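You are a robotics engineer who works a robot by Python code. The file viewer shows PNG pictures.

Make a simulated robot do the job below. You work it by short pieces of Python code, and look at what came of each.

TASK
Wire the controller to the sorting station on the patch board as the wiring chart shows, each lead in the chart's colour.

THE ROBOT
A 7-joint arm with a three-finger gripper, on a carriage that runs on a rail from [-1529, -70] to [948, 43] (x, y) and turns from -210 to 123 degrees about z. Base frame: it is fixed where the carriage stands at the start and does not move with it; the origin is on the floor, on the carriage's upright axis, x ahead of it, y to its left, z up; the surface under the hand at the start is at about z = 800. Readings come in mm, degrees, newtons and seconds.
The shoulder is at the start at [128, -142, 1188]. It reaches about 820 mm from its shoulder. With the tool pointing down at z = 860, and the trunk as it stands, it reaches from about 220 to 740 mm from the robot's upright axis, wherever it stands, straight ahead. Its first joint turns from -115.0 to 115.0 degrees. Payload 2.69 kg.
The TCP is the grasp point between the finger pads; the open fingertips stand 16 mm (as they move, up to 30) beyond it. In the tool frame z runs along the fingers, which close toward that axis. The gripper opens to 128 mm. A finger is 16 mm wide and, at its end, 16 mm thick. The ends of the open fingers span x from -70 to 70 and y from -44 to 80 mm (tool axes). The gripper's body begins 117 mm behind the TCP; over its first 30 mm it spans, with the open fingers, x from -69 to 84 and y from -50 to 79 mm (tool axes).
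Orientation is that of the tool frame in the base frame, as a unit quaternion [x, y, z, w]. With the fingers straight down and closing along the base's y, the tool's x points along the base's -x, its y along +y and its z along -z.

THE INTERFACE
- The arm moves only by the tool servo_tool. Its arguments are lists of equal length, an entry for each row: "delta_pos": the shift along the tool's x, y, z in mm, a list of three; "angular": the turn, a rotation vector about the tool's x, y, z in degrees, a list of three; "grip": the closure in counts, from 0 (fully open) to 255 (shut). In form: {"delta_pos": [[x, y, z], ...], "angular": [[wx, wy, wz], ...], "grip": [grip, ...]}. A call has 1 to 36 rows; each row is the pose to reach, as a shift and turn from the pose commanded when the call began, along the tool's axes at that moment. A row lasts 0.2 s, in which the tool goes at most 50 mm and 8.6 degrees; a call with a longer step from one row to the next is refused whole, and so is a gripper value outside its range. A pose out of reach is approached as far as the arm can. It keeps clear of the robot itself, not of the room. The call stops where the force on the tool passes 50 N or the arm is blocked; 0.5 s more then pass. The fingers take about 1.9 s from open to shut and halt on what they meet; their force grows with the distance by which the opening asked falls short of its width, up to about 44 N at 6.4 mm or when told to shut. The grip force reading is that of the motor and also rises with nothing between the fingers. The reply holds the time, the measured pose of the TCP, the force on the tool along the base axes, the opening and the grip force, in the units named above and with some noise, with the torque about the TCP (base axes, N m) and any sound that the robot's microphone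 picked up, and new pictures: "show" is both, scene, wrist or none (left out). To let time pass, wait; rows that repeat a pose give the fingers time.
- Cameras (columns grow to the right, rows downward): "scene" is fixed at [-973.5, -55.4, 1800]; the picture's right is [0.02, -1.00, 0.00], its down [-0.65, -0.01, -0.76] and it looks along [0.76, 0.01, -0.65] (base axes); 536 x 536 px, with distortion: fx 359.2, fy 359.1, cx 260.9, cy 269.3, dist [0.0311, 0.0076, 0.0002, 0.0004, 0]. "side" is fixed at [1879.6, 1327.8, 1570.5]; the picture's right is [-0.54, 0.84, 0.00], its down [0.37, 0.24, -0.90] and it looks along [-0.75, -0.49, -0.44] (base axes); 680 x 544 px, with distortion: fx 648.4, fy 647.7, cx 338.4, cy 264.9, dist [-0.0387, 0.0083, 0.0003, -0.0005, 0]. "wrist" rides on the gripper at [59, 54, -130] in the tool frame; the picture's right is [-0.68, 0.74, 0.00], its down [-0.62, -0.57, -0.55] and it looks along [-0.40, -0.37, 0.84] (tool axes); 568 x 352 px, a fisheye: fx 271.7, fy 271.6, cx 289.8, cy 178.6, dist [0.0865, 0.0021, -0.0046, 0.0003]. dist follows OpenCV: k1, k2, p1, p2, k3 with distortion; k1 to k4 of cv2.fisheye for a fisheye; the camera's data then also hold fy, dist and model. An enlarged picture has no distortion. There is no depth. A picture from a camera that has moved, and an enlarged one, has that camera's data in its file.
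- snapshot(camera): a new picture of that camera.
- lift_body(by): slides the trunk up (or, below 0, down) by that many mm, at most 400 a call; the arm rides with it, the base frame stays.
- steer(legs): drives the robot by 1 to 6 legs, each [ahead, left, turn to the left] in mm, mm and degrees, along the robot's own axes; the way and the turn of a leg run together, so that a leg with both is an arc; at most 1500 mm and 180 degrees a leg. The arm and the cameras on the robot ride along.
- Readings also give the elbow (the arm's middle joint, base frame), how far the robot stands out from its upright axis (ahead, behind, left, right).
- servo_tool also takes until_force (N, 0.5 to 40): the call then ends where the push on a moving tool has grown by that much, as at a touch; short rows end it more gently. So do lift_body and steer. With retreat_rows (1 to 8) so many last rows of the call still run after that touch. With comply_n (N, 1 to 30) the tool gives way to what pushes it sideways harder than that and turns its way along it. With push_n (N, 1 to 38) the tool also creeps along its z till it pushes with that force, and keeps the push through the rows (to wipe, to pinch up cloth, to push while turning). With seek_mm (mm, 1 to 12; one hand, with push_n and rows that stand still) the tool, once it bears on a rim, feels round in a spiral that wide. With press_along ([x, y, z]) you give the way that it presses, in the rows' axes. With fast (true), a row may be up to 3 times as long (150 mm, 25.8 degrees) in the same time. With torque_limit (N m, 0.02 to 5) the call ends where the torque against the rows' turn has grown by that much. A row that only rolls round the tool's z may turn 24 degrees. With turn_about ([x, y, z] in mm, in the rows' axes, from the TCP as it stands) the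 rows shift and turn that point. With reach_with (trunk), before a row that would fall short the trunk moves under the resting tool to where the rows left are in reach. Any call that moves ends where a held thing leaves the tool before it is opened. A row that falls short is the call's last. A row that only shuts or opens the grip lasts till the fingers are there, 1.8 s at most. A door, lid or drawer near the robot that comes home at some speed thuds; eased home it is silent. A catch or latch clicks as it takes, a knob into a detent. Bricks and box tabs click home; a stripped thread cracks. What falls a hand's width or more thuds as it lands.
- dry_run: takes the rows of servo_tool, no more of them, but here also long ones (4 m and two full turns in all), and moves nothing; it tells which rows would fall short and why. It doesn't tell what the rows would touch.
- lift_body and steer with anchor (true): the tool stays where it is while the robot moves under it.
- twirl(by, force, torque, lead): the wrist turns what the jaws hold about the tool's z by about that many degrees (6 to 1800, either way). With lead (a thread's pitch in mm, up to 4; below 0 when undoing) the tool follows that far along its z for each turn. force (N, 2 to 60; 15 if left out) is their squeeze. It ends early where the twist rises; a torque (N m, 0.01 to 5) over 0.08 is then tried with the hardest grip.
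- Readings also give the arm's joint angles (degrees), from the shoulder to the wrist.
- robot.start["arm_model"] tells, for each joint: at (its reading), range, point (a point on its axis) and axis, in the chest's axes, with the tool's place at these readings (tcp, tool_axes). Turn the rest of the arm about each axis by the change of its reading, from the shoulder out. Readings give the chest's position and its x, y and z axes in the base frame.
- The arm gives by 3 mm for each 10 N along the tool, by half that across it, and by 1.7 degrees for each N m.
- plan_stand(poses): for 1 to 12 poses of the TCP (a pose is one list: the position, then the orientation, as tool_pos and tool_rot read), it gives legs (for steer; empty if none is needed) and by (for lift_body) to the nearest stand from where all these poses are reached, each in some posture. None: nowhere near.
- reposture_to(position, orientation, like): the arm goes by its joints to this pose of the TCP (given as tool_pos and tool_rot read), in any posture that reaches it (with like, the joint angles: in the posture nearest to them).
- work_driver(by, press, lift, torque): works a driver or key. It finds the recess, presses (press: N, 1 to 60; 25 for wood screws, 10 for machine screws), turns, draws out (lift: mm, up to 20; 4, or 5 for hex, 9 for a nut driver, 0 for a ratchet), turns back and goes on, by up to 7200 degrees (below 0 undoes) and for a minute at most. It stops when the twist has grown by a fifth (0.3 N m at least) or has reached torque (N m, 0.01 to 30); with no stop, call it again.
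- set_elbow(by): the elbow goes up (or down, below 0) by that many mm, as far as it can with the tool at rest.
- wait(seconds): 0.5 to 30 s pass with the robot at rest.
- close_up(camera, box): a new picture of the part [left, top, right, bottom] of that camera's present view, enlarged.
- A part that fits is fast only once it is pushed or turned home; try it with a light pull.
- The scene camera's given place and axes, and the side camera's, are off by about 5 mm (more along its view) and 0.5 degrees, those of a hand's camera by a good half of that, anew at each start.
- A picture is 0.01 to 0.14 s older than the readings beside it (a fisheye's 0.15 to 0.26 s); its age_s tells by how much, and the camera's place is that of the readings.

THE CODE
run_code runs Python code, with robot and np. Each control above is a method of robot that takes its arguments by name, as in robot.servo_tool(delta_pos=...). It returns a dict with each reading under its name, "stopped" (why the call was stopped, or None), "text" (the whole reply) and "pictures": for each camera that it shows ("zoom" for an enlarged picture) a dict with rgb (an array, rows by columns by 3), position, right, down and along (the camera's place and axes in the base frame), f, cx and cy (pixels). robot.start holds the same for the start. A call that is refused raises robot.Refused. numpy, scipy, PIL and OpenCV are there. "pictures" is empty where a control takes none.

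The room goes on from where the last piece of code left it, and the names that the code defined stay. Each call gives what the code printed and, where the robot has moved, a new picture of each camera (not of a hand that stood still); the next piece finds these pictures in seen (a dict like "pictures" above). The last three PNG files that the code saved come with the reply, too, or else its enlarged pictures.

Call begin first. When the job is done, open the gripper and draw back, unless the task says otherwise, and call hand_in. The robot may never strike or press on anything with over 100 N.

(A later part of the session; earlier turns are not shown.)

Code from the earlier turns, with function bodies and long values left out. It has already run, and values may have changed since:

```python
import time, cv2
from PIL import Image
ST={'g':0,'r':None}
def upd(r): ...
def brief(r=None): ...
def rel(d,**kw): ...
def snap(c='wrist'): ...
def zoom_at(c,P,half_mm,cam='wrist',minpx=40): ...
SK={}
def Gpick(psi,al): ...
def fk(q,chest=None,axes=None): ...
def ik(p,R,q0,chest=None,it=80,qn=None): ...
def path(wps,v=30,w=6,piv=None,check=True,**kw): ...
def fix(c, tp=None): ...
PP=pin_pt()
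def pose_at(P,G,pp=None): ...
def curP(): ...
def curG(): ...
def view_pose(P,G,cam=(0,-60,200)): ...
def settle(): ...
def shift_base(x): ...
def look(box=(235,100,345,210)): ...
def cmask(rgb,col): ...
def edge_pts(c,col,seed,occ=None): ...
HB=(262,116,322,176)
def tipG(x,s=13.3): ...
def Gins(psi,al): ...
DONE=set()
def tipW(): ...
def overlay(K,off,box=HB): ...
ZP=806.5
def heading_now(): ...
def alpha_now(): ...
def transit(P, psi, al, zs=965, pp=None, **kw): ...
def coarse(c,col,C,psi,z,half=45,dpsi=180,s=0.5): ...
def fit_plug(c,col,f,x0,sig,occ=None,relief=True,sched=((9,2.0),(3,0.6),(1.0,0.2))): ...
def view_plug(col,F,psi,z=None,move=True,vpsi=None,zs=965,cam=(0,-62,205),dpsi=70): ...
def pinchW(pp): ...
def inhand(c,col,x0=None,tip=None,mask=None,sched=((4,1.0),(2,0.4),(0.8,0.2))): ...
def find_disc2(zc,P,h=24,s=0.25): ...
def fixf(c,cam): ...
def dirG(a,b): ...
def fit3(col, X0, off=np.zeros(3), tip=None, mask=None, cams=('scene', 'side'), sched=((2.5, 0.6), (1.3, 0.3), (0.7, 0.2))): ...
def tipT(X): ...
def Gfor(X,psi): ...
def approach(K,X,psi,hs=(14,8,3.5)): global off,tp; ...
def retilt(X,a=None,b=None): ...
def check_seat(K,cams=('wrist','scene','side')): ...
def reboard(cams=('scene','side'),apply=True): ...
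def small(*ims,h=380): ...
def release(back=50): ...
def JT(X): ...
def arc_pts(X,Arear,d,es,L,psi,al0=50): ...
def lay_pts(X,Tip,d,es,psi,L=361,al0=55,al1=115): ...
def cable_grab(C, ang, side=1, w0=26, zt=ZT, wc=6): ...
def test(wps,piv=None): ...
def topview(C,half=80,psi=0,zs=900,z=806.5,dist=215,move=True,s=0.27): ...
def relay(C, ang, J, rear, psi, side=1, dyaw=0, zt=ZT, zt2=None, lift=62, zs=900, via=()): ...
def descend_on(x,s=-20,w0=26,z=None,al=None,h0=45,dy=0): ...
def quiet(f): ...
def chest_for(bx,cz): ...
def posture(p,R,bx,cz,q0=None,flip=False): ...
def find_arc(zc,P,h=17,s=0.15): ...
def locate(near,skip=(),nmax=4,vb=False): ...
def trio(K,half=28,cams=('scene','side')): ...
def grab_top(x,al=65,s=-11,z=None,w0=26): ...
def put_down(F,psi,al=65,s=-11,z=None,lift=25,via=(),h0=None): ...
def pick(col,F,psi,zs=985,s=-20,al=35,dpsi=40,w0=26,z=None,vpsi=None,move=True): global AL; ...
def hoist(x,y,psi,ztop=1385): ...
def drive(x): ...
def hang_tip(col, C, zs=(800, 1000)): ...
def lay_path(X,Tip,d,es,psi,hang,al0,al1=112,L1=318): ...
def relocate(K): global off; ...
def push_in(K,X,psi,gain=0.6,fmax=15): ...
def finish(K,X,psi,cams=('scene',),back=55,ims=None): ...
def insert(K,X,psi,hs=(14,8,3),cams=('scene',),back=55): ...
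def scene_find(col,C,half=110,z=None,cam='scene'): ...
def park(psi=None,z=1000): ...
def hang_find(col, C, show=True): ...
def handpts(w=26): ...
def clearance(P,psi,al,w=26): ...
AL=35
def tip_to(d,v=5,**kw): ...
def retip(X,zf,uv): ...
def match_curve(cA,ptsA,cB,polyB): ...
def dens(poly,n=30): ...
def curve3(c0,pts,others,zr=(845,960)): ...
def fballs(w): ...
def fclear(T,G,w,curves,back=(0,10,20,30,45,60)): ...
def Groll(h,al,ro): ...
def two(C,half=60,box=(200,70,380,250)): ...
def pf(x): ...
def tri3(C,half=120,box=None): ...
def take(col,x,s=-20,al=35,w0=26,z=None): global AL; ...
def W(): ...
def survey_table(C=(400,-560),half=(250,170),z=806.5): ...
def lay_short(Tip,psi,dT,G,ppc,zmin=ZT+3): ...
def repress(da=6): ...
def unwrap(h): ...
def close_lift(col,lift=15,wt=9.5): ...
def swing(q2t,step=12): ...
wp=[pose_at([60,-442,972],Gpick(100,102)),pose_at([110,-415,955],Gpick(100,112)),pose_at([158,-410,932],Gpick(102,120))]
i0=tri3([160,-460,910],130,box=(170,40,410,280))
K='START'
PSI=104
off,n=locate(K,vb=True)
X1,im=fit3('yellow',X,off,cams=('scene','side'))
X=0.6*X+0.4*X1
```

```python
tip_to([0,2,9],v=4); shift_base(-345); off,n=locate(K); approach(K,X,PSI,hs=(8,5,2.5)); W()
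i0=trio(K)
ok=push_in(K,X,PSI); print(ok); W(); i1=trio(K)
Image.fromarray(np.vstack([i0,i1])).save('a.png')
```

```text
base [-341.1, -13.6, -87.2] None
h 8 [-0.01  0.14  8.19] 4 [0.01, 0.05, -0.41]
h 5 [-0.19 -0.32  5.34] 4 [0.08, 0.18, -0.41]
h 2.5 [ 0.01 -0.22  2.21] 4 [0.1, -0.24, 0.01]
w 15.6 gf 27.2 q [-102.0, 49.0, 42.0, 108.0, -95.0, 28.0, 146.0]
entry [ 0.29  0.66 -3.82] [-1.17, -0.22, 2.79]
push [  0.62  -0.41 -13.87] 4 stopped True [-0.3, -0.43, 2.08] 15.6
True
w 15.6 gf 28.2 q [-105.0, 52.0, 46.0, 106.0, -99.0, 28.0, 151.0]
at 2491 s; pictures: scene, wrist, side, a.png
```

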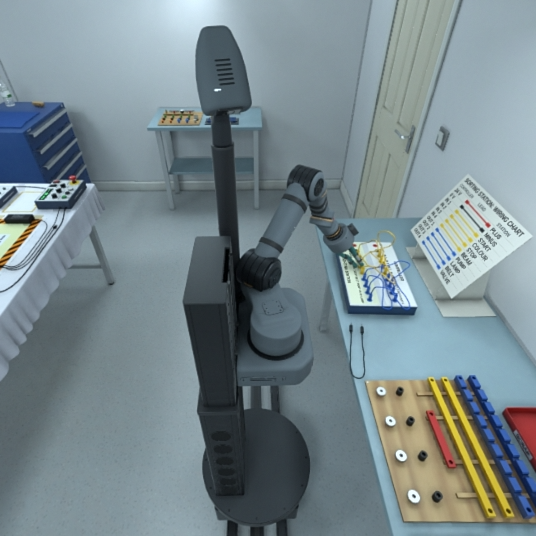

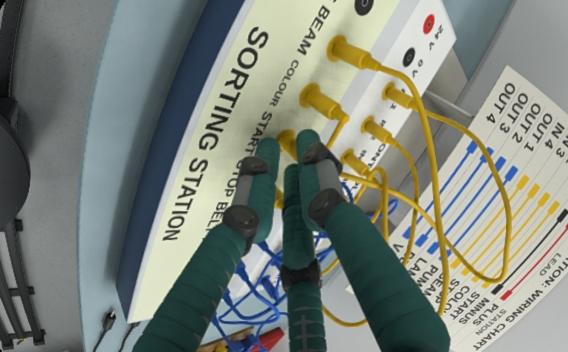

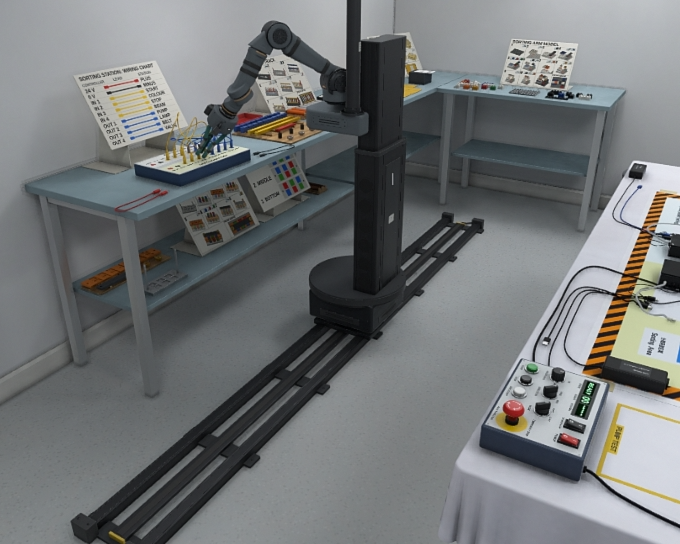

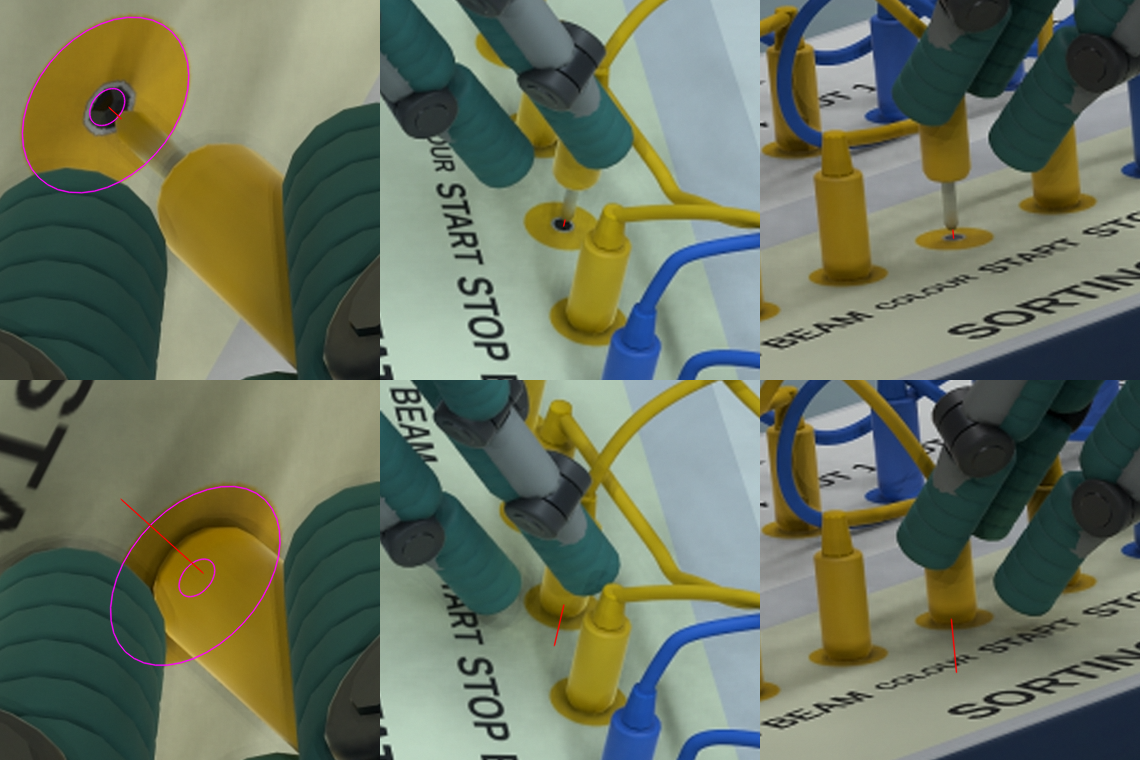

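```python
release(45); DONE.add(K); Image.fromarray(check_seat(K)).save('a.png')
wp=[pose_at([140,-365,980],Gpick(100,100)),pose_at([40,-370,1010],Gpick(85,88)),pose_at([-100,-400,1000],Gpick(50,84))]
print(test(wp,PP)); path(wp,v=20,w=5,piv=PP); shift_base(80); brief()
C=np.array([-125,-385,ZP]); p,R=view_pose(C,Gpick(-7,80),(0,-62,205)); transit(p+R.apply(PP),-7,80,zs=940); settle(); brief()
zf=fix(zoom_at(fix(snap()),C+[0,10,0],55)); m=cmask(zf['rgb'],'black'); hsv=cv2.cvtColor(zf['rgb'],cv2.COLOR_RGB2HSV)
Image.fromarray(np.hstack([zf['rgb'],np.dstack([m*255]*3).astype(np.uint8)])).save('b.png')
```

```text
('every row is in reach', [-52.0, 34.0, 4.0, 119.0, -13.0, 70.0, 68.0])
base [85.4, 0.4, -86.8] None
pos [-87.1, -397.4, 1030.3] F [-0.1, -0.1, -0.6] w 26.4 gf 0.1 q [1.0, 46.1, 8.2, 114.3, -21.8, 75.3, 4.9] stop None
pos [-143.5, -359.1, 876.2] F [0.28, 0.54, -0.18] w 26.4 gf 0.0 q [2.0, 64.9, 32.7, 121.7, -0.4, 39.7, 44.6] stop None
at 2514 s; pictures: scene, wrist, side, a.png, b.png
```

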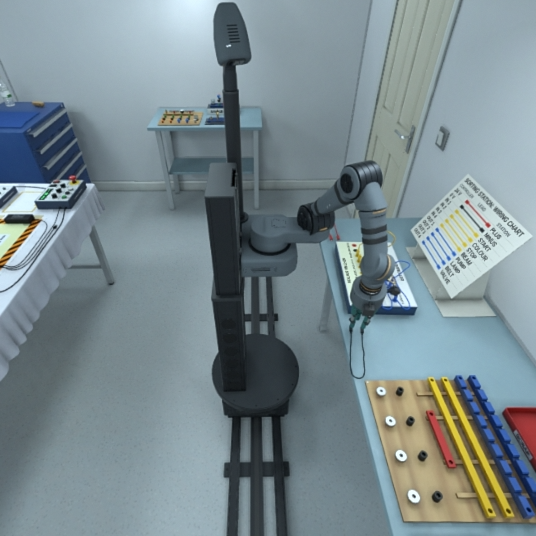

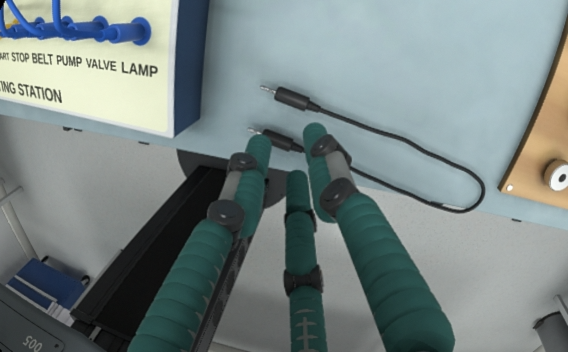

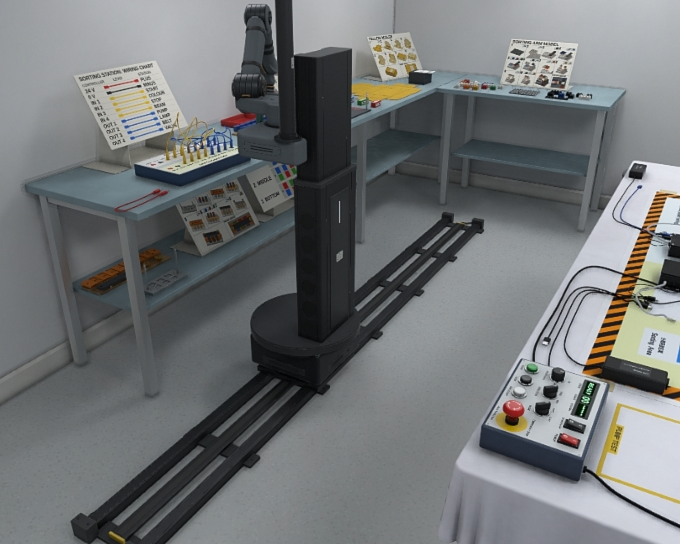

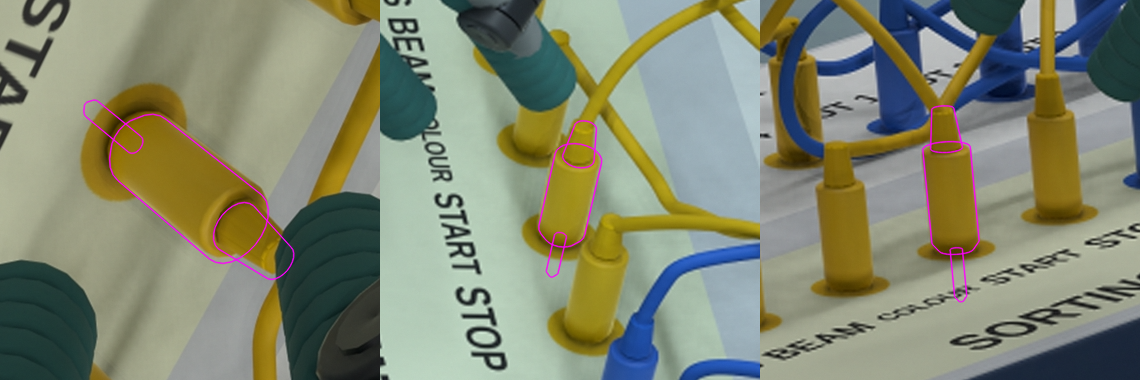

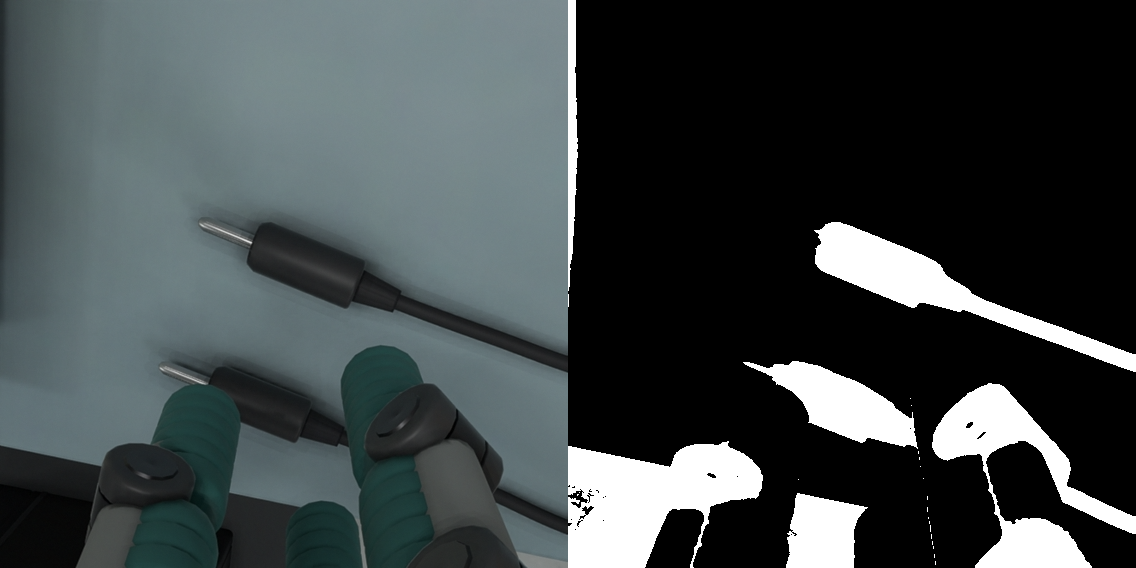

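```python
import inspect
x,e,imv=view_plug('black',(-114,-387),-8,move=False)
sc_=snap('scene'); sd_=snap('side'); wr_=snap('wrist')
Image.fromarray(imv).save('a.png'); Image.fromarray(small(sc_['rgb'],sd_['rgb'],h=540)).save('b.png'); Image.fromarray(wr_['rgb']).save('c.png')
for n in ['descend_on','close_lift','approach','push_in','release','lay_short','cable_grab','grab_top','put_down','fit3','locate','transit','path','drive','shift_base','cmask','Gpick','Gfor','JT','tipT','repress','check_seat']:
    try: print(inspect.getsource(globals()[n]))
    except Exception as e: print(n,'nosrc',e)
```

```text
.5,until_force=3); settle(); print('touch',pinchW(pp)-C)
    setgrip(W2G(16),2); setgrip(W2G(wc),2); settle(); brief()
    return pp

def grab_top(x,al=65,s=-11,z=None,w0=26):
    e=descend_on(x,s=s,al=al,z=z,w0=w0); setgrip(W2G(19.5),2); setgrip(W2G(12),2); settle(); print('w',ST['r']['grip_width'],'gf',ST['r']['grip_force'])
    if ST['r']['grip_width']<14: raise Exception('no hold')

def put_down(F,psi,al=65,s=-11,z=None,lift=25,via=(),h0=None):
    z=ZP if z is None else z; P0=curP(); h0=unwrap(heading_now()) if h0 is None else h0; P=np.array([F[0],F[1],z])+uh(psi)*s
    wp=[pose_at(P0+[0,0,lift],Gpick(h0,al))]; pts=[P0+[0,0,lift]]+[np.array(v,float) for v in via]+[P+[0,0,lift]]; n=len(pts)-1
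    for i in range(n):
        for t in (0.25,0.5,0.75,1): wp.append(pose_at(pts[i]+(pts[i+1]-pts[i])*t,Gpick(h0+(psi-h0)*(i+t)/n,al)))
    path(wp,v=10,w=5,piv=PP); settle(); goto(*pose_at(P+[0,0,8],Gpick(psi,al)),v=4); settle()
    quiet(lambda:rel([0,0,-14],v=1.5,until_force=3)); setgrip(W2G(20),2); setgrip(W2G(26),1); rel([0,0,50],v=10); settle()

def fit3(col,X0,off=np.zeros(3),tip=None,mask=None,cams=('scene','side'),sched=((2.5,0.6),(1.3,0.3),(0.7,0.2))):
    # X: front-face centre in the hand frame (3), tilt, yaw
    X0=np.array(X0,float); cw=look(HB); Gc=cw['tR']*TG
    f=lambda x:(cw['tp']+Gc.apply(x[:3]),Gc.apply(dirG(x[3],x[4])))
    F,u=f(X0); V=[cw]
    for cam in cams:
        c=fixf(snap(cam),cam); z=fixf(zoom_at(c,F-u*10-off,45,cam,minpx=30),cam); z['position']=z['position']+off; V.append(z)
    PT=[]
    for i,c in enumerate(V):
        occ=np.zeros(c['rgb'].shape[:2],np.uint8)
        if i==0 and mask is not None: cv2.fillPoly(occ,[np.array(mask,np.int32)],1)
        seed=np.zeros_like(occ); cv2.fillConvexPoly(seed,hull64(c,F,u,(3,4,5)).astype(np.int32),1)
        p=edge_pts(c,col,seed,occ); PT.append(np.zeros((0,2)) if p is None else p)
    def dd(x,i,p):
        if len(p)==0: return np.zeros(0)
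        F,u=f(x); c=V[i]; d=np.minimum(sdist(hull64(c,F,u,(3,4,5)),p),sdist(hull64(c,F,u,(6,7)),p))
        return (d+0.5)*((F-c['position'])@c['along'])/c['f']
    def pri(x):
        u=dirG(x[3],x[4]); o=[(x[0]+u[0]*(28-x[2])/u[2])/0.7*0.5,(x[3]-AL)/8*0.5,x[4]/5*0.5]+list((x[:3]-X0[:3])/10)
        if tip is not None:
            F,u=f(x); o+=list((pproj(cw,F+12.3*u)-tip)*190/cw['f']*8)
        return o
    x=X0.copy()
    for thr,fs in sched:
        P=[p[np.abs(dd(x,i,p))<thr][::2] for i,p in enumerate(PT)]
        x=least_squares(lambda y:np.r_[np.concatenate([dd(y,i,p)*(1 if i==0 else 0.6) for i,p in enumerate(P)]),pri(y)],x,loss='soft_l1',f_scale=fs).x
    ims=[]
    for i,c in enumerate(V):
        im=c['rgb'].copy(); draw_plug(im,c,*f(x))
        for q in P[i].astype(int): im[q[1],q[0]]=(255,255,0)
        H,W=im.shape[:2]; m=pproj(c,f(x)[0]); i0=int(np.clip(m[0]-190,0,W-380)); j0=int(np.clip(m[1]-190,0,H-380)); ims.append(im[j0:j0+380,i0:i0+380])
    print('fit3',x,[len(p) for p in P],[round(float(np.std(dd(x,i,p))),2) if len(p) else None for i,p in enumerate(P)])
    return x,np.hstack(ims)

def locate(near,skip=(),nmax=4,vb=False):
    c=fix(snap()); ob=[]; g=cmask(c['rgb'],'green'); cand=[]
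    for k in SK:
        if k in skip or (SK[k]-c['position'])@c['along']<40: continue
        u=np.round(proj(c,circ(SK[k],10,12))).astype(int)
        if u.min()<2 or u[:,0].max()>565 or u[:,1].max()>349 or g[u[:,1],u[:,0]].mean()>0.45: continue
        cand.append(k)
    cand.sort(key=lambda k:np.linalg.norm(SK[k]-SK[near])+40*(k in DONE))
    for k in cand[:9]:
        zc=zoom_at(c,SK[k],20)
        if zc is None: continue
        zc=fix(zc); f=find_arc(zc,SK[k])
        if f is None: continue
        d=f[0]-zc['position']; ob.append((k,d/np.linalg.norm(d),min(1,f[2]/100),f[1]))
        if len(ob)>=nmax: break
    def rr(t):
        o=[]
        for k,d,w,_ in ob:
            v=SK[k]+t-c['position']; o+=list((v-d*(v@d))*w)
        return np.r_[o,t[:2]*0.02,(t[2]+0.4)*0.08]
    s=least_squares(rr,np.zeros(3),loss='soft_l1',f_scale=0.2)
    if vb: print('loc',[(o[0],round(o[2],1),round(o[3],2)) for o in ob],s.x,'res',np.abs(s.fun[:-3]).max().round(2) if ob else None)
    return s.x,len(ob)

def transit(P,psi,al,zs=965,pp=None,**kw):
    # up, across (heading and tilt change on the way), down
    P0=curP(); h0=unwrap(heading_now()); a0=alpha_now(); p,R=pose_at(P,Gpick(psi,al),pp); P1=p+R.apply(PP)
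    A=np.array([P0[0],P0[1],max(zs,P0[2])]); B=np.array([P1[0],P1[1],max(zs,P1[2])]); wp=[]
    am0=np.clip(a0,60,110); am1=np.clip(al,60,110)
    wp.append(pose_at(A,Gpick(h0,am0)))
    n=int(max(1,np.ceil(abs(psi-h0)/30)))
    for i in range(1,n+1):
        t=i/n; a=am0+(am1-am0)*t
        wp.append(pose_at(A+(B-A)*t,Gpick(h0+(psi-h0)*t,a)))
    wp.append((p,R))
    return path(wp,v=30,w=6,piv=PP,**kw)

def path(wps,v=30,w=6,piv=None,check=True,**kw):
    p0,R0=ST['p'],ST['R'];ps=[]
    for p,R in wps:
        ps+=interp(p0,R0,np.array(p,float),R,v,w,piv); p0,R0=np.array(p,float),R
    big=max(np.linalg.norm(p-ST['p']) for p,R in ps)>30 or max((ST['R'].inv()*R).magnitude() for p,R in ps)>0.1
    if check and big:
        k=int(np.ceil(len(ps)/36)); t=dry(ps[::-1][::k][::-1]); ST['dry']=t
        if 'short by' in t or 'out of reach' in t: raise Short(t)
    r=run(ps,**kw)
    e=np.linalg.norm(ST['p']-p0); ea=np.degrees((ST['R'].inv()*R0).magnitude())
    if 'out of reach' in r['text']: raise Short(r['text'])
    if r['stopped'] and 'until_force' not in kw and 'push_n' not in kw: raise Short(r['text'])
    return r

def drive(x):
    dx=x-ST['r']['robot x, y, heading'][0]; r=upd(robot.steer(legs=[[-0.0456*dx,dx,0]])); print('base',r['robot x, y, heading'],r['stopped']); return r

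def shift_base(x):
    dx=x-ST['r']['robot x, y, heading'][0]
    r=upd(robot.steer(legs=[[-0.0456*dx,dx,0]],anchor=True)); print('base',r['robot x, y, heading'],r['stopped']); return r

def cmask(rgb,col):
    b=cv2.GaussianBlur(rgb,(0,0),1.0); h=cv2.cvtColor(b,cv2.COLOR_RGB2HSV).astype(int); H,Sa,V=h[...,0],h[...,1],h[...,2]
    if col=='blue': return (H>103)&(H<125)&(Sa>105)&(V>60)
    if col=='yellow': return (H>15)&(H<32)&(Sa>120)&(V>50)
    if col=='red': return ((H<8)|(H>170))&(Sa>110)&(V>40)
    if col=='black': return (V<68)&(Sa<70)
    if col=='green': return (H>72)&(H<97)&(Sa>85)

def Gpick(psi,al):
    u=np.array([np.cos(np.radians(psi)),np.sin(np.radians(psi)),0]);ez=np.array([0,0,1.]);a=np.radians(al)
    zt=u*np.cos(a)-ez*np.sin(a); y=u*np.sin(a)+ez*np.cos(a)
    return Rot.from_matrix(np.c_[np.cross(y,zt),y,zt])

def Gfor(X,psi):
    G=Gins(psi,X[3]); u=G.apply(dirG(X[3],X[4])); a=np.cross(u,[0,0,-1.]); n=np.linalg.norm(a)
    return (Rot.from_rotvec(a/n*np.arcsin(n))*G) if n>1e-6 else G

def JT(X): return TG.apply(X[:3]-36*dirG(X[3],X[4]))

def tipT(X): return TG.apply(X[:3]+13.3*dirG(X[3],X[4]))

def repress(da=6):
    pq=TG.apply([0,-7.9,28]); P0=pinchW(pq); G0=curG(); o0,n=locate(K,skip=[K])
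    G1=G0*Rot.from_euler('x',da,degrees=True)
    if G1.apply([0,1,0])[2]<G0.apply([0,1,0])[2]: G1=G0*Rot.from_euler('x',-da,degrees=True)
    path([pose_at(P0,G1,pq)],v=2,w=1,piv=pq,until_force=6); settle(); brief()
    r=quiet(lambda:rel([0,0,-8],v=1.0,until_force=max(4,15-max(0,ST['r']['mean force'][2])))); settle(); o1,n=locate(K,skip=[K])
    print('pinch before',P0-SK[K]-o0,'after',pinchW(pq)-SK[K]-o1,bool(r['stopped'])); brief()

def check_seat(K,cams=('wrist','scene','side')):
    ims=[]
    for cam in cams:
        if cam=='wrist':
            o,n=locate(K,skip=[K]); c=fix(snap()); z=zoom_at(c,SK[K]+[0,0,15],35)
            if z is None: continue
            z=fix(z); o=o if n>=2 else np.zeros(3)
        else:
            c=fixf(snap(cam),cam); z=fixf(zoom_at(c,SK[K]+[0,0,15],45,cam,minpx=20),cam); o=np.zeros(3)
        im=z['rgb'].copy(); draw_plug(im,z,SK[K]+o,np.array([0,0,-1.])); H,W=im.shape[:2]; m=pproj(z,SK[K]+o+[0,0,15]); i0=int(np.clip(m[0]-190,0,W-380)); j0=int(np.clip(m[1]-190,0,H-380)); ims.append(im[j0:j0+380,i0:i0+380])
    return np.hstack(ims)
at 2514 s; pictures: a.png, b.png, c.png
```

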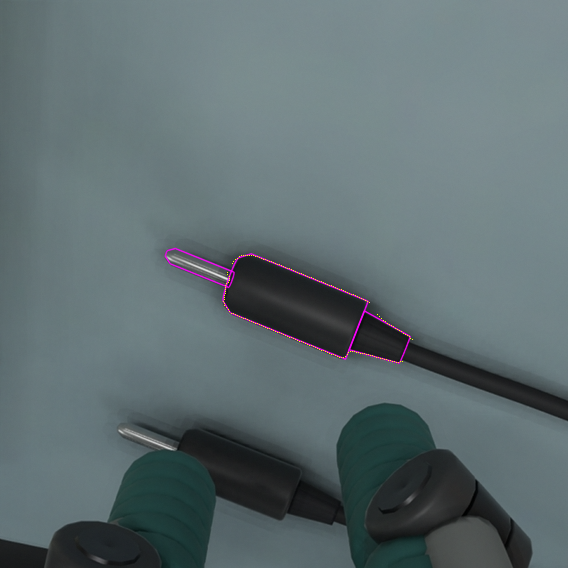

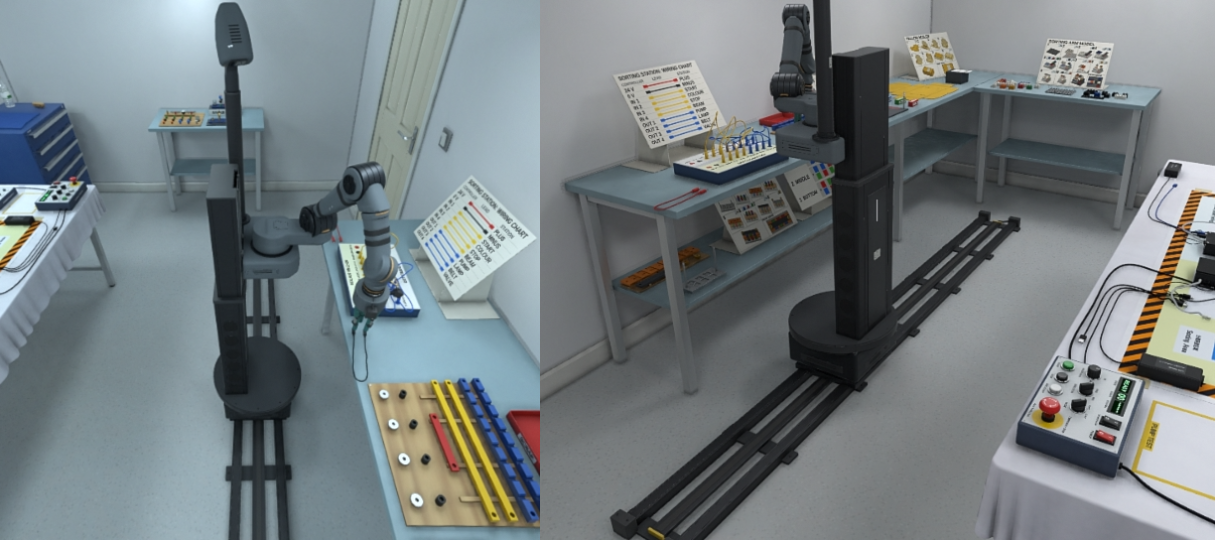

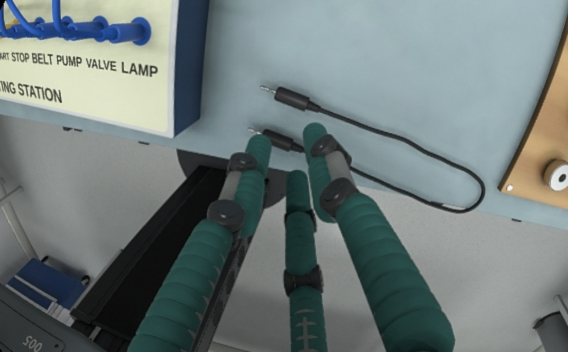

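```python
print(x)
print(PP, AL)
Image.fromarray(imv[::4,::4]).save('a.png')
```

```text
[-114.91 -387.65   -8.81]
[-6.82  3.94 29.  ] 35
at 2514 s; pictures: a.png
```

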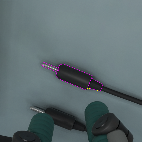

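```python
print(test([pose_at([-135,-384,850],Gpick(-9,35)),pose_at([-135,-384,806],Gpick(-9,35))],PP))
X=take('black',x,s=-20.5)
```

```text
('every row is in reach', [35.0, 36.0, 71.0, 83.0, -3.0, 93.0, 15.0])
touch along,side,z [0.38 1.82 0.79]
preload 6.02 w 16.0 16.0 gf 26.4 F [0.03, -0.46, 0.0]
inhand [ 3.34 46.13 33.57] 0.19 pinch s 21.2 offset -0.79 w 16.0
pos [-151.6, -380.3, 843.8] F [0.31, 0.21, -0.21] w 16.0 gf 26.1 q [35.0, 36.0, 68.7, 84.6, -2.9, 94.2, 15.2] stop None
at 2533 s; pictures: scene, wrist, side, a.png
```

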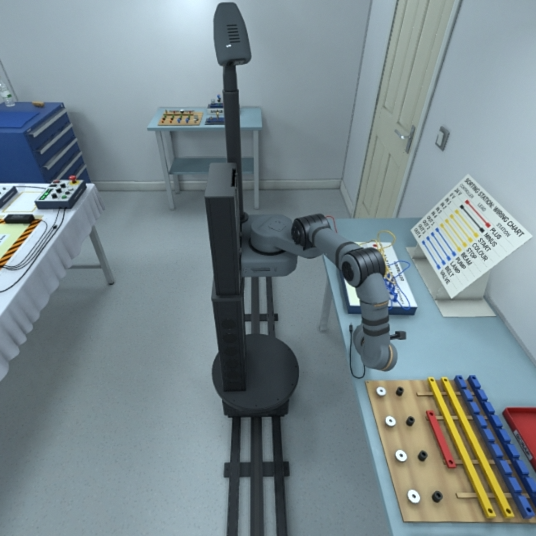

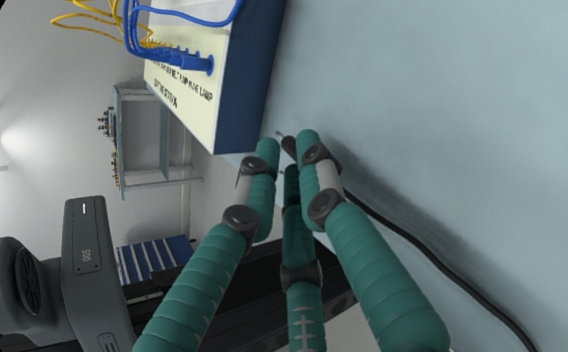

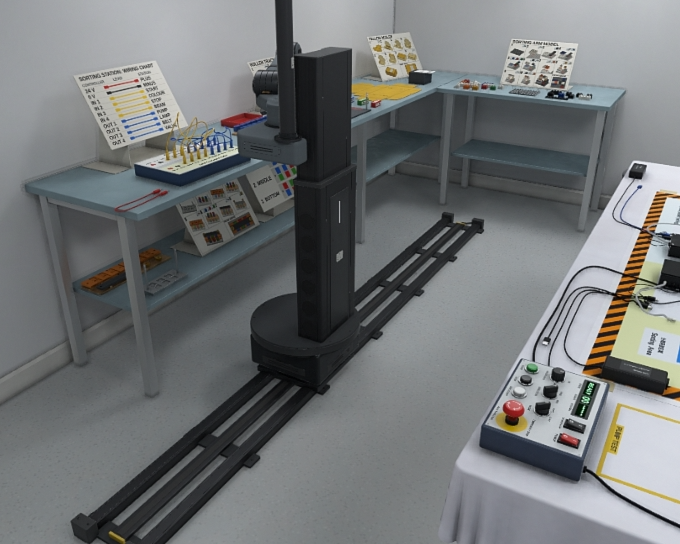

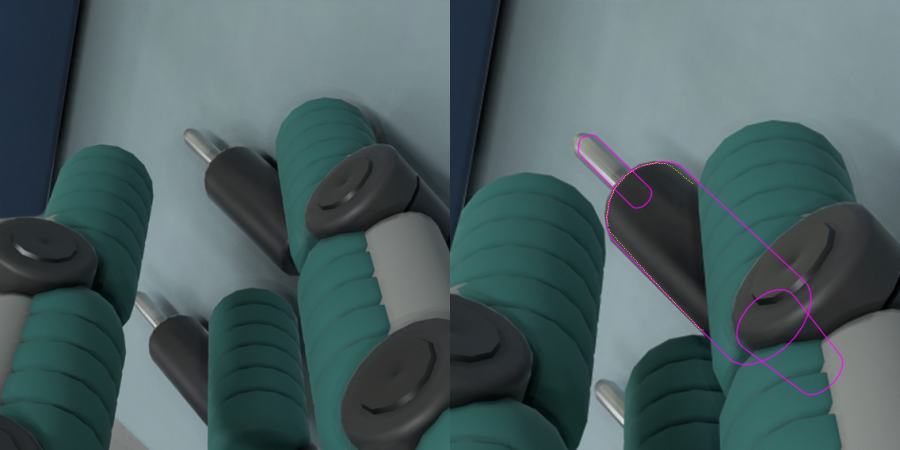

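```python
print(test([pose_at([-150,-480,930],Gpick(-9,50)),pose_at([-150,-480,1060],Gpick(-9,62))],PP))
hoist(-150,-490,-9)
print(curP(),ST['r']['chest position'])
Image.fromarray(look(HB)['rgb'][::2,::2]).save('a.png')
```

```text
('every row is in reach', [28.0, 25.0, 29.0, 75.0, -18.0, 117.0, 38.0])
pos [-155.7, -490.1, 1413.0] F [-0.03, -0.06, -0.39] w 16.0 gf 26.5 q [39.7, 8.1, 29.9, 52.7, -35.1, 147.2, 31.4] stop None
[-149.23 -491.3  1383.68] [86.4, 3.7, 1365.2]
at 2560 s; pictures: scene, wrist, side, a.png
```

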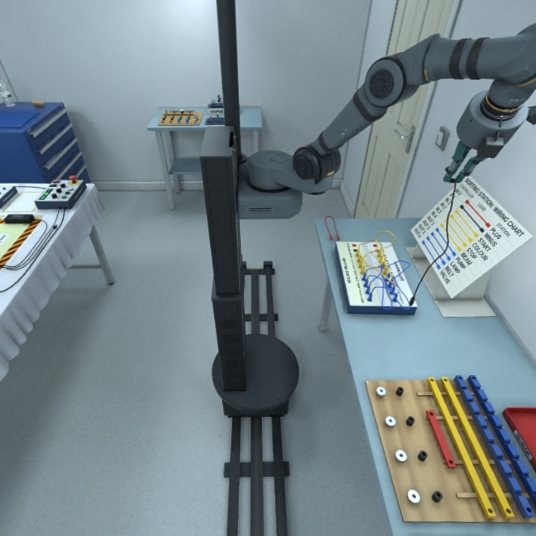

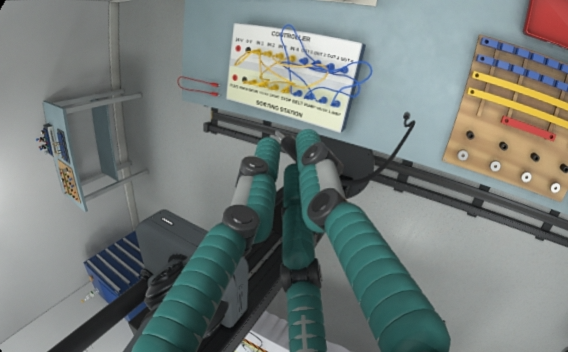

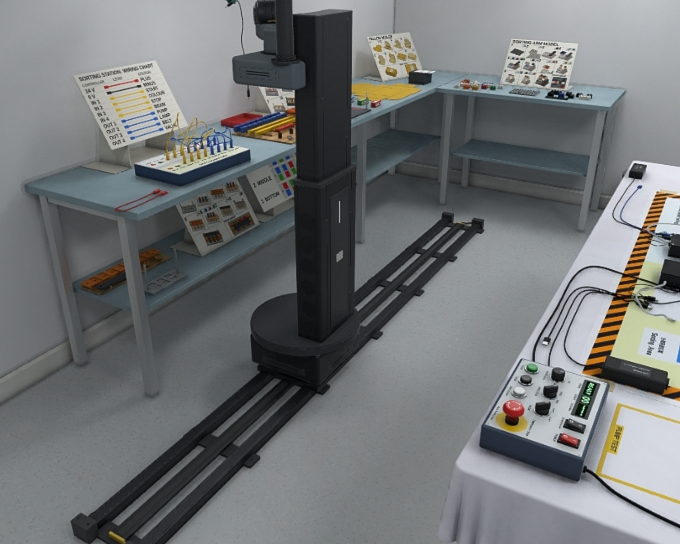

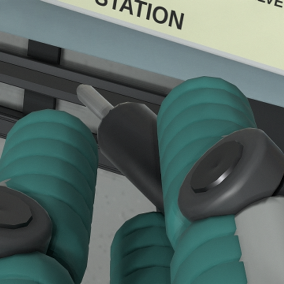

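```python
tp=tipT(X)
for K in ('0V','MINUS'):
  for psi in (30,0,-30,-50,-70):
    p,R=pose_at(SK[K]+[0,0,-13],Gfor(X,psi),tp)
    print(K,psi,clearance(p+R.apply(PP),psi,125,16))
    for bx in (300,450,600,750,900):
        print('   ',bx,posture(p,R,bx,1125))
Image.fromarray(imv[::8,::8]).save('a.png')
```

```text
0V 30 {'board': 3.3, 'plug': (20.5, 'IN1'), 'chart': 159.1}
    300 (np.float64(16.319149809513494), array([-95.58, 103.39,  48.15,  95.36, -71.12,  36.02, 129.18]), np.float64(0.01026891367080184))
    450 (np.float64(22.556305757351534), array([ 77.23, -93.85,  42.92, 108.32, -71.71,  45.31, 149.36]), np.float64(0.00813115378317979))
    600 (np.float64(11.99574948151619), array([-56.52, 104.68,  54.24,  80.88, -38.69,  17.01,  71.87]), np.float64(0.0009305839914544817))
    750 (np.float64(7.415487865393327), array([-10.35,  69.42,  53.72,  82.1 , -15.29,  12.61,  42.2 ]), np.float64(0.018977245884205348))
    900 (np.float64(22.577949349290385), array([ 28.27,  32.21,  63.82,  58.84, -10.74,  27.59,  28.69]), np.float64(0.001574309722211257))
0V 0 {'board': 3.3, 'plug': (27.4, 'IN1'), 'chart': 146.0}
    300 (np.float64(19.13585064544483), array([-45.94,  44.81,  43.15, 107.73, -65.11,  52.4 , 152.81]), np.float64(0.0056412818842380445))
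    450 (np.float64(41.44625480013406), array([-56.18,  78.74,  50.22,  90.38, -65.72,  47.14, 130.5 ]), np.float64(0.0053095080170264776))
    600 (np.float64(38.42438526220216), array([-42.49,  81.27,  56.83,  74.84, -59.03,  43.47, 109.24]), np.float64(0.004879204579911934))
    750 (np.float64(39.063717774448186), array([-14.06,  63.25,  63.43,  59.73, -50.12,  44.1 ,  89.64]), np.float64(0.003440741607806954))
    900 (np.float64(16.689663995564032), array([ 32.51,  17.14,  75.85,  31.79, -45.38,  59.17,  72.3 ]), np.float64(0.010317799029620068))
0V -30 {'board': 3.3, 'plug': (20.5, 'IN1'), 'chart': 49.0}
    300 (np.float64(16.55614927242908), array([-20.03,  14.87,  49.98,  90.94, -50.08,  76.08, 155.43]), np.float64(0.0018274941692880723))
    450 (np.float64(27.162785154187297), array([-17.35,  31.77,  51.18,  88.09, -56.71,  69.3 , 144.81]), np.float64(0.002406736197793586))
    600 (np.float64(44.26070105830816), array([ -7.76,  37.44,  58.38,  71.28, -59.09,  70.08, 127.72]), np.float64(0.002398930976863536))
    750 (np.float64(25.22966847018404), array([ 18.21,  18.98,  72.06,  40.26, -59.68,  82.19, 106.06]), np.float64(0.0029436076932778605))
    900 (np.float64(-536.2026369910074), array([ 52.38, -12.84,  83.04,  16.27, -60.57,  88.21,  94.52]), np.float64(53.74776359223864))
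0V -50 {'board': 3.3, 'plug': (15.5, 'IN1'), 'chart': 34.7}
    300 (np.float64(16.04478013170582), array([-15.6 ,  14.74,  56.69,  75.18, -46.86,  92.09, 155.94]), np.float64(0.0010607985795319304))
    450 (np.float64(27.04444384535975), array([ -6.78,  21.66,  58.54,  70.9 , -52.87,  88.9 , 144.94]), np.float64(0.0012380976620134819))
    600 (np.float64(33.840710014945216), array([  8.95,  17.84,  68.24,  48.85, -59.54,  96.87, 126.7 ]), np.float64(0.0013817213408765436))
    750 (np.float64(-316.845640945519), array([ 43.63, -13.16,  82.51,  16.47, -67.93, 112.16, 107.29]), np.float64(31.83177494884391))
    900 (np.float64(-994.0562375973889), array([ 31.57,  14.35,  86.05,   8.64, -63.68,  97.71,  99.24]), np.float64(98.7694890883262))
0V -70 {'board': 3.3, 'plug': (11.2, 'IN1'), 'chart': 39.3}
    300 (np.float64(12.458993031254483), array([-10.57,  14.7 ,  62.24,  62.43, -44.76, 105.54, 159.54]), np.float64(0.00019714982259801483))
    450 (np.float64(27.042681913994464), array([  2.31,  15.13,  67.1 ,  51.42, -53.56, 109.8 , 144.94]), np.float64(0.0019523422431327354))
    600 (np.float64(-168.30224551040703), array([ 16.  ,  12.71,  83.36,  14.43, -72.51, 131.72, 114.61]), np.float64(16.773635390167616))
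    750 (np.float64(-738.0109042496467), array([ 45.07, -12.52,  82.18,  15.96, -68.25, 121.52, 117.2 ]), np.float64(73.8971796618175))
    900 (np.float64(-1418.841237633629), array([ 33.21,  13.92,  83.41,  11.73, -63.52, 105.77, 112.46]), np.float64(141.5569251232723))
MINUS 30 {'board': 3.3, 'plug': (20.5, 'BEAM'), 'chart': 249.1}
    300 (np.float64(2.3540370918924474), array([  56.17, -104.87,   37.56,  122.57,  -60.74,   51.82,  169.6 ]), np.float64(0.005060758045744145))
    450 (np.float64(7.528295959935262), array([  90.25, -111.27,   37.6 ,  122.47,  -78.19,   42.57,  164.35]), np.float64(0.011903801217354909))
    600 (np.float64(4.0375262517834685), array([-71.47, 126.21,  50.45,  89.83, -38.35,   9.18,  70.56]), np.float64(0.013855971466881868))
    750 (np.float64(3.925326063002367), array([-19.59,  89.8 ,  50.73,  89.18,  27.76,   8.95,  -7.86]), np.float64(0.002031234807218586))
    900 (np.float64(8.709517012066362), array([30.21, 39.51, 54.19, 80.99, 14.16, 13.81,  3.82]), np.float64(0.010344290567591261))
MINUS 0 {'board': 3.3, 'plug': (27.4, 'BEAM'), 'chart': 227.2}
    300 (np.float64(16.299611199434565), array([-76.3 ,  80.79,  41.17, 112.83, -69.84,  47.74, 155.64]), np.float64(0.005989324954410316))
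    450 (np.float64(30.4285179717588), array([-77.49, 104.49,  46.53,  99.3 , -71.38,  41.16, 136.96]), np.float64(0.007860997865066804))
    600 (np.float64(28.369960353202156), array([-60.95, 106.54,  53.26,  83.17, -62.41,  35.5 , 112.42]), np.float64(0.008632241500473531))
    750 (np.float64(29.016282243278678), array([-29.78,  88.56,  59.79,  68.03, -48.27,  34.07,  86.75]), np.float64(0.0056552215608723574))
    900 (np.float64(35.20382729150795), array([ 11.22,  51.94,  66.72,  52.28, -39.51,  40.23,  69.98]), np.float64(0.0025715655633202585))
MINUS -30 {'board': 3.3, 'plug': (20.5, 'BEAM'), 'chart': 125.9}
    300 (np.float64(2.489813064309129), array([-29.34,  26.01,  39.75, 116.58, -50.88,  59.47, 169.48]), np.float64(0.002914604502005924))
    450 (np.float64(20.689813611678137), array([-38.5 ,  62.01,  44.85, 103.46, -61.66,  56.86, 151.28]), np.float64(0.003462378408745314))
    600 (np.float64(40.06159645982115), array([-28.03,  68.02,  52.38,  85.24, -62.09,  56.91, 131.91]), np.float64(0.00322961142966523))
    750 (np.float64(48.846944307820216), array([ -3.91,  53.43,  61.61,  63.87, -58.56,  61.31, 112.96]), np.float64(0.0025432775884446763))
    900 (np.float64(-33.28890611037373), array([ 51.24,  -5.2 ,  82.5 ,  17.02, -60.09,  88.76,  88.52]), np.float64(3.5306623176567333))
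MINUS -50 {'board': 3.3, 'plug': (15.5, 'BEAM'), 'chart': 111.5}
    300 (np.float64(2.3190525887430797), array([-22.32,  23.16,  43.92, 105.78, -42.44,  70.65, 169.67]), np.float64(0.0015336601959927173))
    450 (np.float64(15.467395641110844), array([-18.45,  40.09,  46.86,  98.5 , -52.41,  68.83, 156.51]), np.float64(0.0019365638467288351))
    600 (np.float64(33.08778691595282), array([ -6.96,  43.43,  54.78,  79.61, -57.16,  73.01, 138.89]), np.float64(0.001896829606064558))
    750 (np.float64(33.73836112186815), array([ 17.76,  26.02,  68.29,  48.74, -59.99,  86.33, 117.85]), np.float64(0.00031666904248995513))
    900 (np.float64(-511.8891928935238), array([ 55.34, -11.07,  82.19,  17.52, -64.95, 100.14, 102.05]), np.float64(51.44049608739206))
MINUS -70 {'board': 3.3, 'plug': (11.2, 'BEAM'), 'chart': 116.1}
    300 (np.float64(-10.813743138883433), array([-18.85,  26.26,  47.58,  96.74, -36.9 ,  79.82, 172.  ]), np.float64(1.0813743138883434))
    450 (np.float64(12.97409827974696), array([ -8.72,  32.94,  51.45,  87.45, -46.35,  82.06, 159.01]), np.float64(0.001169744066489862))
    600 (np.float64(31.161638764880927), array([  6.86,  29.3 ,  61.39,  64.38, -54.49,  92.55, 140.83]), np.float64(0.0008073637374971446))
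    750 (np.float64(-187.9144888815562), array([ 46.67,  -8.94,  82.63,  16.31, -70.81, 123.99, 111.74]), np.float64(18.922724368749183))
    900 (np.float64(-898.7502828178158), array([ 36.41,  15.05,  84.91,  10.07, -66.19, 106.79, 107.3 ]), np.float64(89.38212144908057))
at 2560 s; pictures: a.png
```

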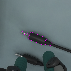

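```python
print([ (j['range']) for j in robot.start['arm_model']['joints']] if 'joints' in robot.start['arm_model'] else robot.start['arm_model'].keys())
wp=[pose_at([-140,-430,1445],Gpick(-9,50))]
print(test(wp,PP))
path(wp,piv=PP,v=10,w=3); upd(robot.wait(seconds=1.5)); brief()
T,im=hang_find('black',curP()+[-60,10,-355]); Image.fromarray(im).save('a.png')
```

```text
dict_keys(['at', 'range', 'point', 'axis', 'slides', 'tcp', 'tool_axes'])
('would fall short: row 2, 3 (row 2: joint 6 at its end (1 is at the shoulder); short by 6.0 mm and 1.0 degrees; no clear posture reaches the last pose from here; it does with the tool turned by [-8.0, ', [45.0, 7.0, 41.0, 19.0, -152.0, 164.0, -96.0])
Traceback (most recent call last):
  File "code220", line 4, in <module>
    path(wp,piv=PP,v=10,w=3); upd(robot.wait(seconds=1.5)); brief()
    ~~~~^^^^^^^^^^^^^^^^^^^^
  File "code11", line 27, in path
    if 'short by' in t or 'out of reach' in t: raise Short(t)
                                               ^^^^^^^^^^^^^^
Short: would fall short: row 7, 8, 9, 10 (row 7: joint 6 at its end (1 is at the shoulder); short by 9.0 mm and 1.0 degrees; no clear posture reaches the last pose from here; it does with the tool turned by [-8.0, -12.0, -5.0] degrees about the base axes; with reach_with the robot looks for a place from which the rows are in reach)
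at 2560 s; pictures: scene, wrist, side
```

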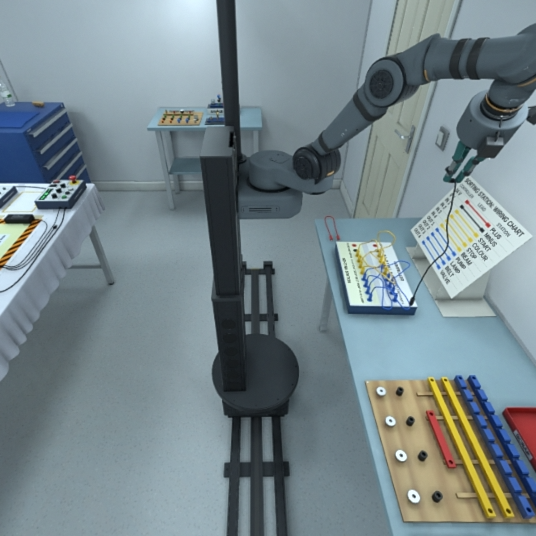

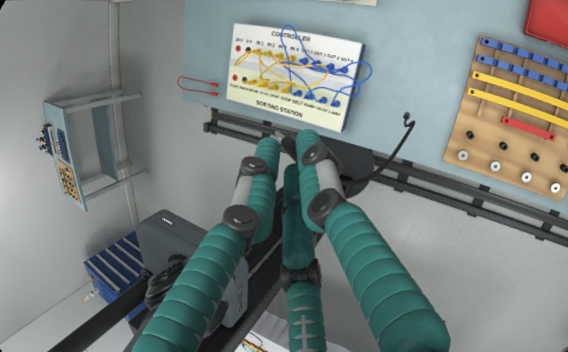

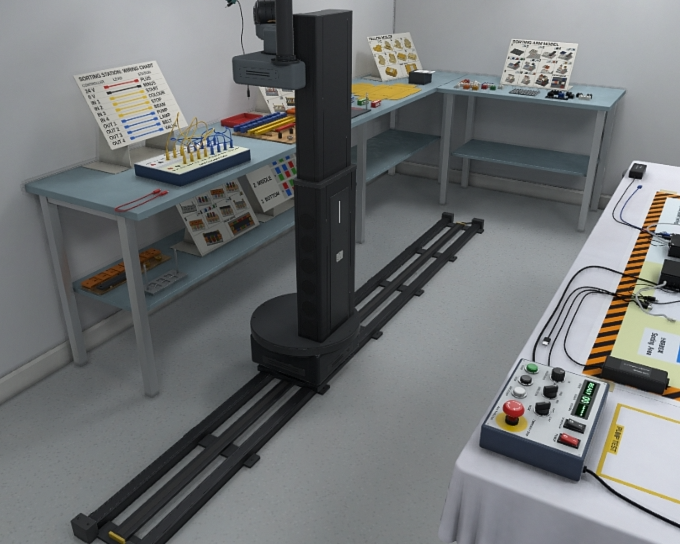

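```python
print(robot.start['arm_model']['range'])
for P,psi,al in (([-140,-500,1440],-40,42),([-140,-480,1440],-60,40),([-120,-480,1440],-70,35),([-140,-520,1450],-70,45)):
    print(P,psi,al,test([pose_at([-145,-495,1385],Gpick((psi-9)/2,48)),pose_at(P,Gpick(psi,al))],PP))
Image.fromarray(imv[::8,::8]).save('a.png')
```

```text
[[-112.0, 112.0], [-135.0, 135.0], [-18.0, 155.0], [2.0, 147.0], [-164.0, 164.0], [-164.0, 164.0], [-172.0, 172.0]]
[-140, -500, 1440] -40 42 ('every row is in reach', [31.0, 37.0, 20.0, 71.0, -6.0, 136.0, 51.0])
[-140, -480, 1440] -60 40 ('every row is in reach', [22.0, 57.0, 7.0, 92.0, 8.0, 119.0, 63.0])
[-120, -480, 1440] -70 35 ('every row is in reach', [16.0, 69.0, -1.0, 107.0, 18.0, 110.0, 65.0])
[-140, -520, 1450] -70 45 ('every row is in reach', [12.0, 60.0, 6.0, 86.0, 11.0, 106.0, 86.0])
at 2560 s; pictures: scene, wrist, side, a.png
```

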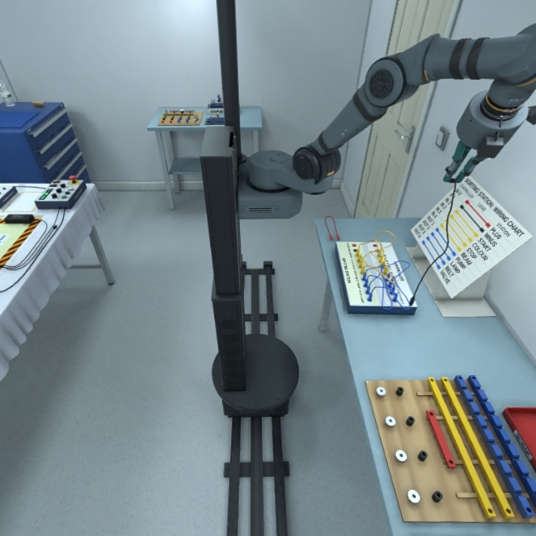

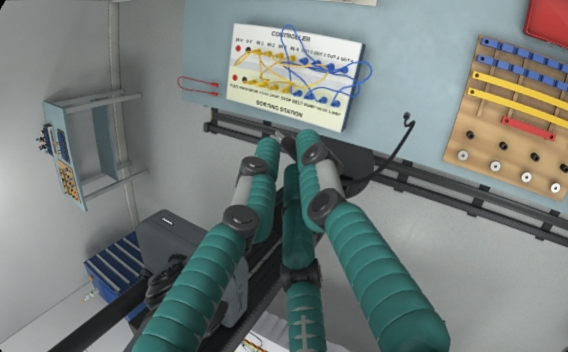

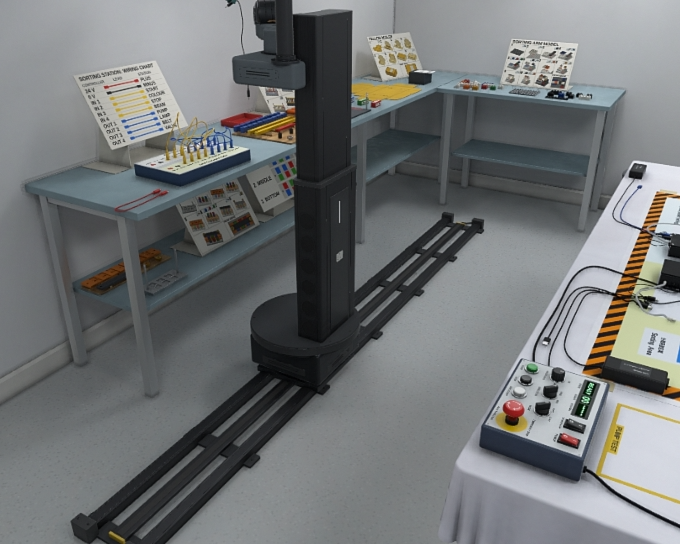

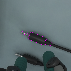

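```python
UB=-150
path([pose_at([-145,-495,1385],Gpick(-35,50)),pose_at([-140,-510,1450],Gpick(-60,50))],piv=PP,v=8,w=3); upd(robot.wait(seconds=2)); brief(); print(curP())
try:
    T,im=hang_find('black',curP()+[-30,50,-355]); Image.fromarray(im).save('a.png')
except Exception as e: print(e); Image.fromarray(imv[::8,::8]).save('a.png')
```

```text
pos [-146.7, -498.7, 1479.0] F [0.17, -0.14, -0.19] w 16.0 gf 25.8 q [18.6, 49.1, 10.5, 75.2, -0.2, 119.2, 78.7] stop None
[-140.17 -509.53 1451.74]
hanging tip [-177.81 -415.58  995.09] [80.52, 80.52]
at 2567 s; pictures: scene, wrist, side, a.png
```

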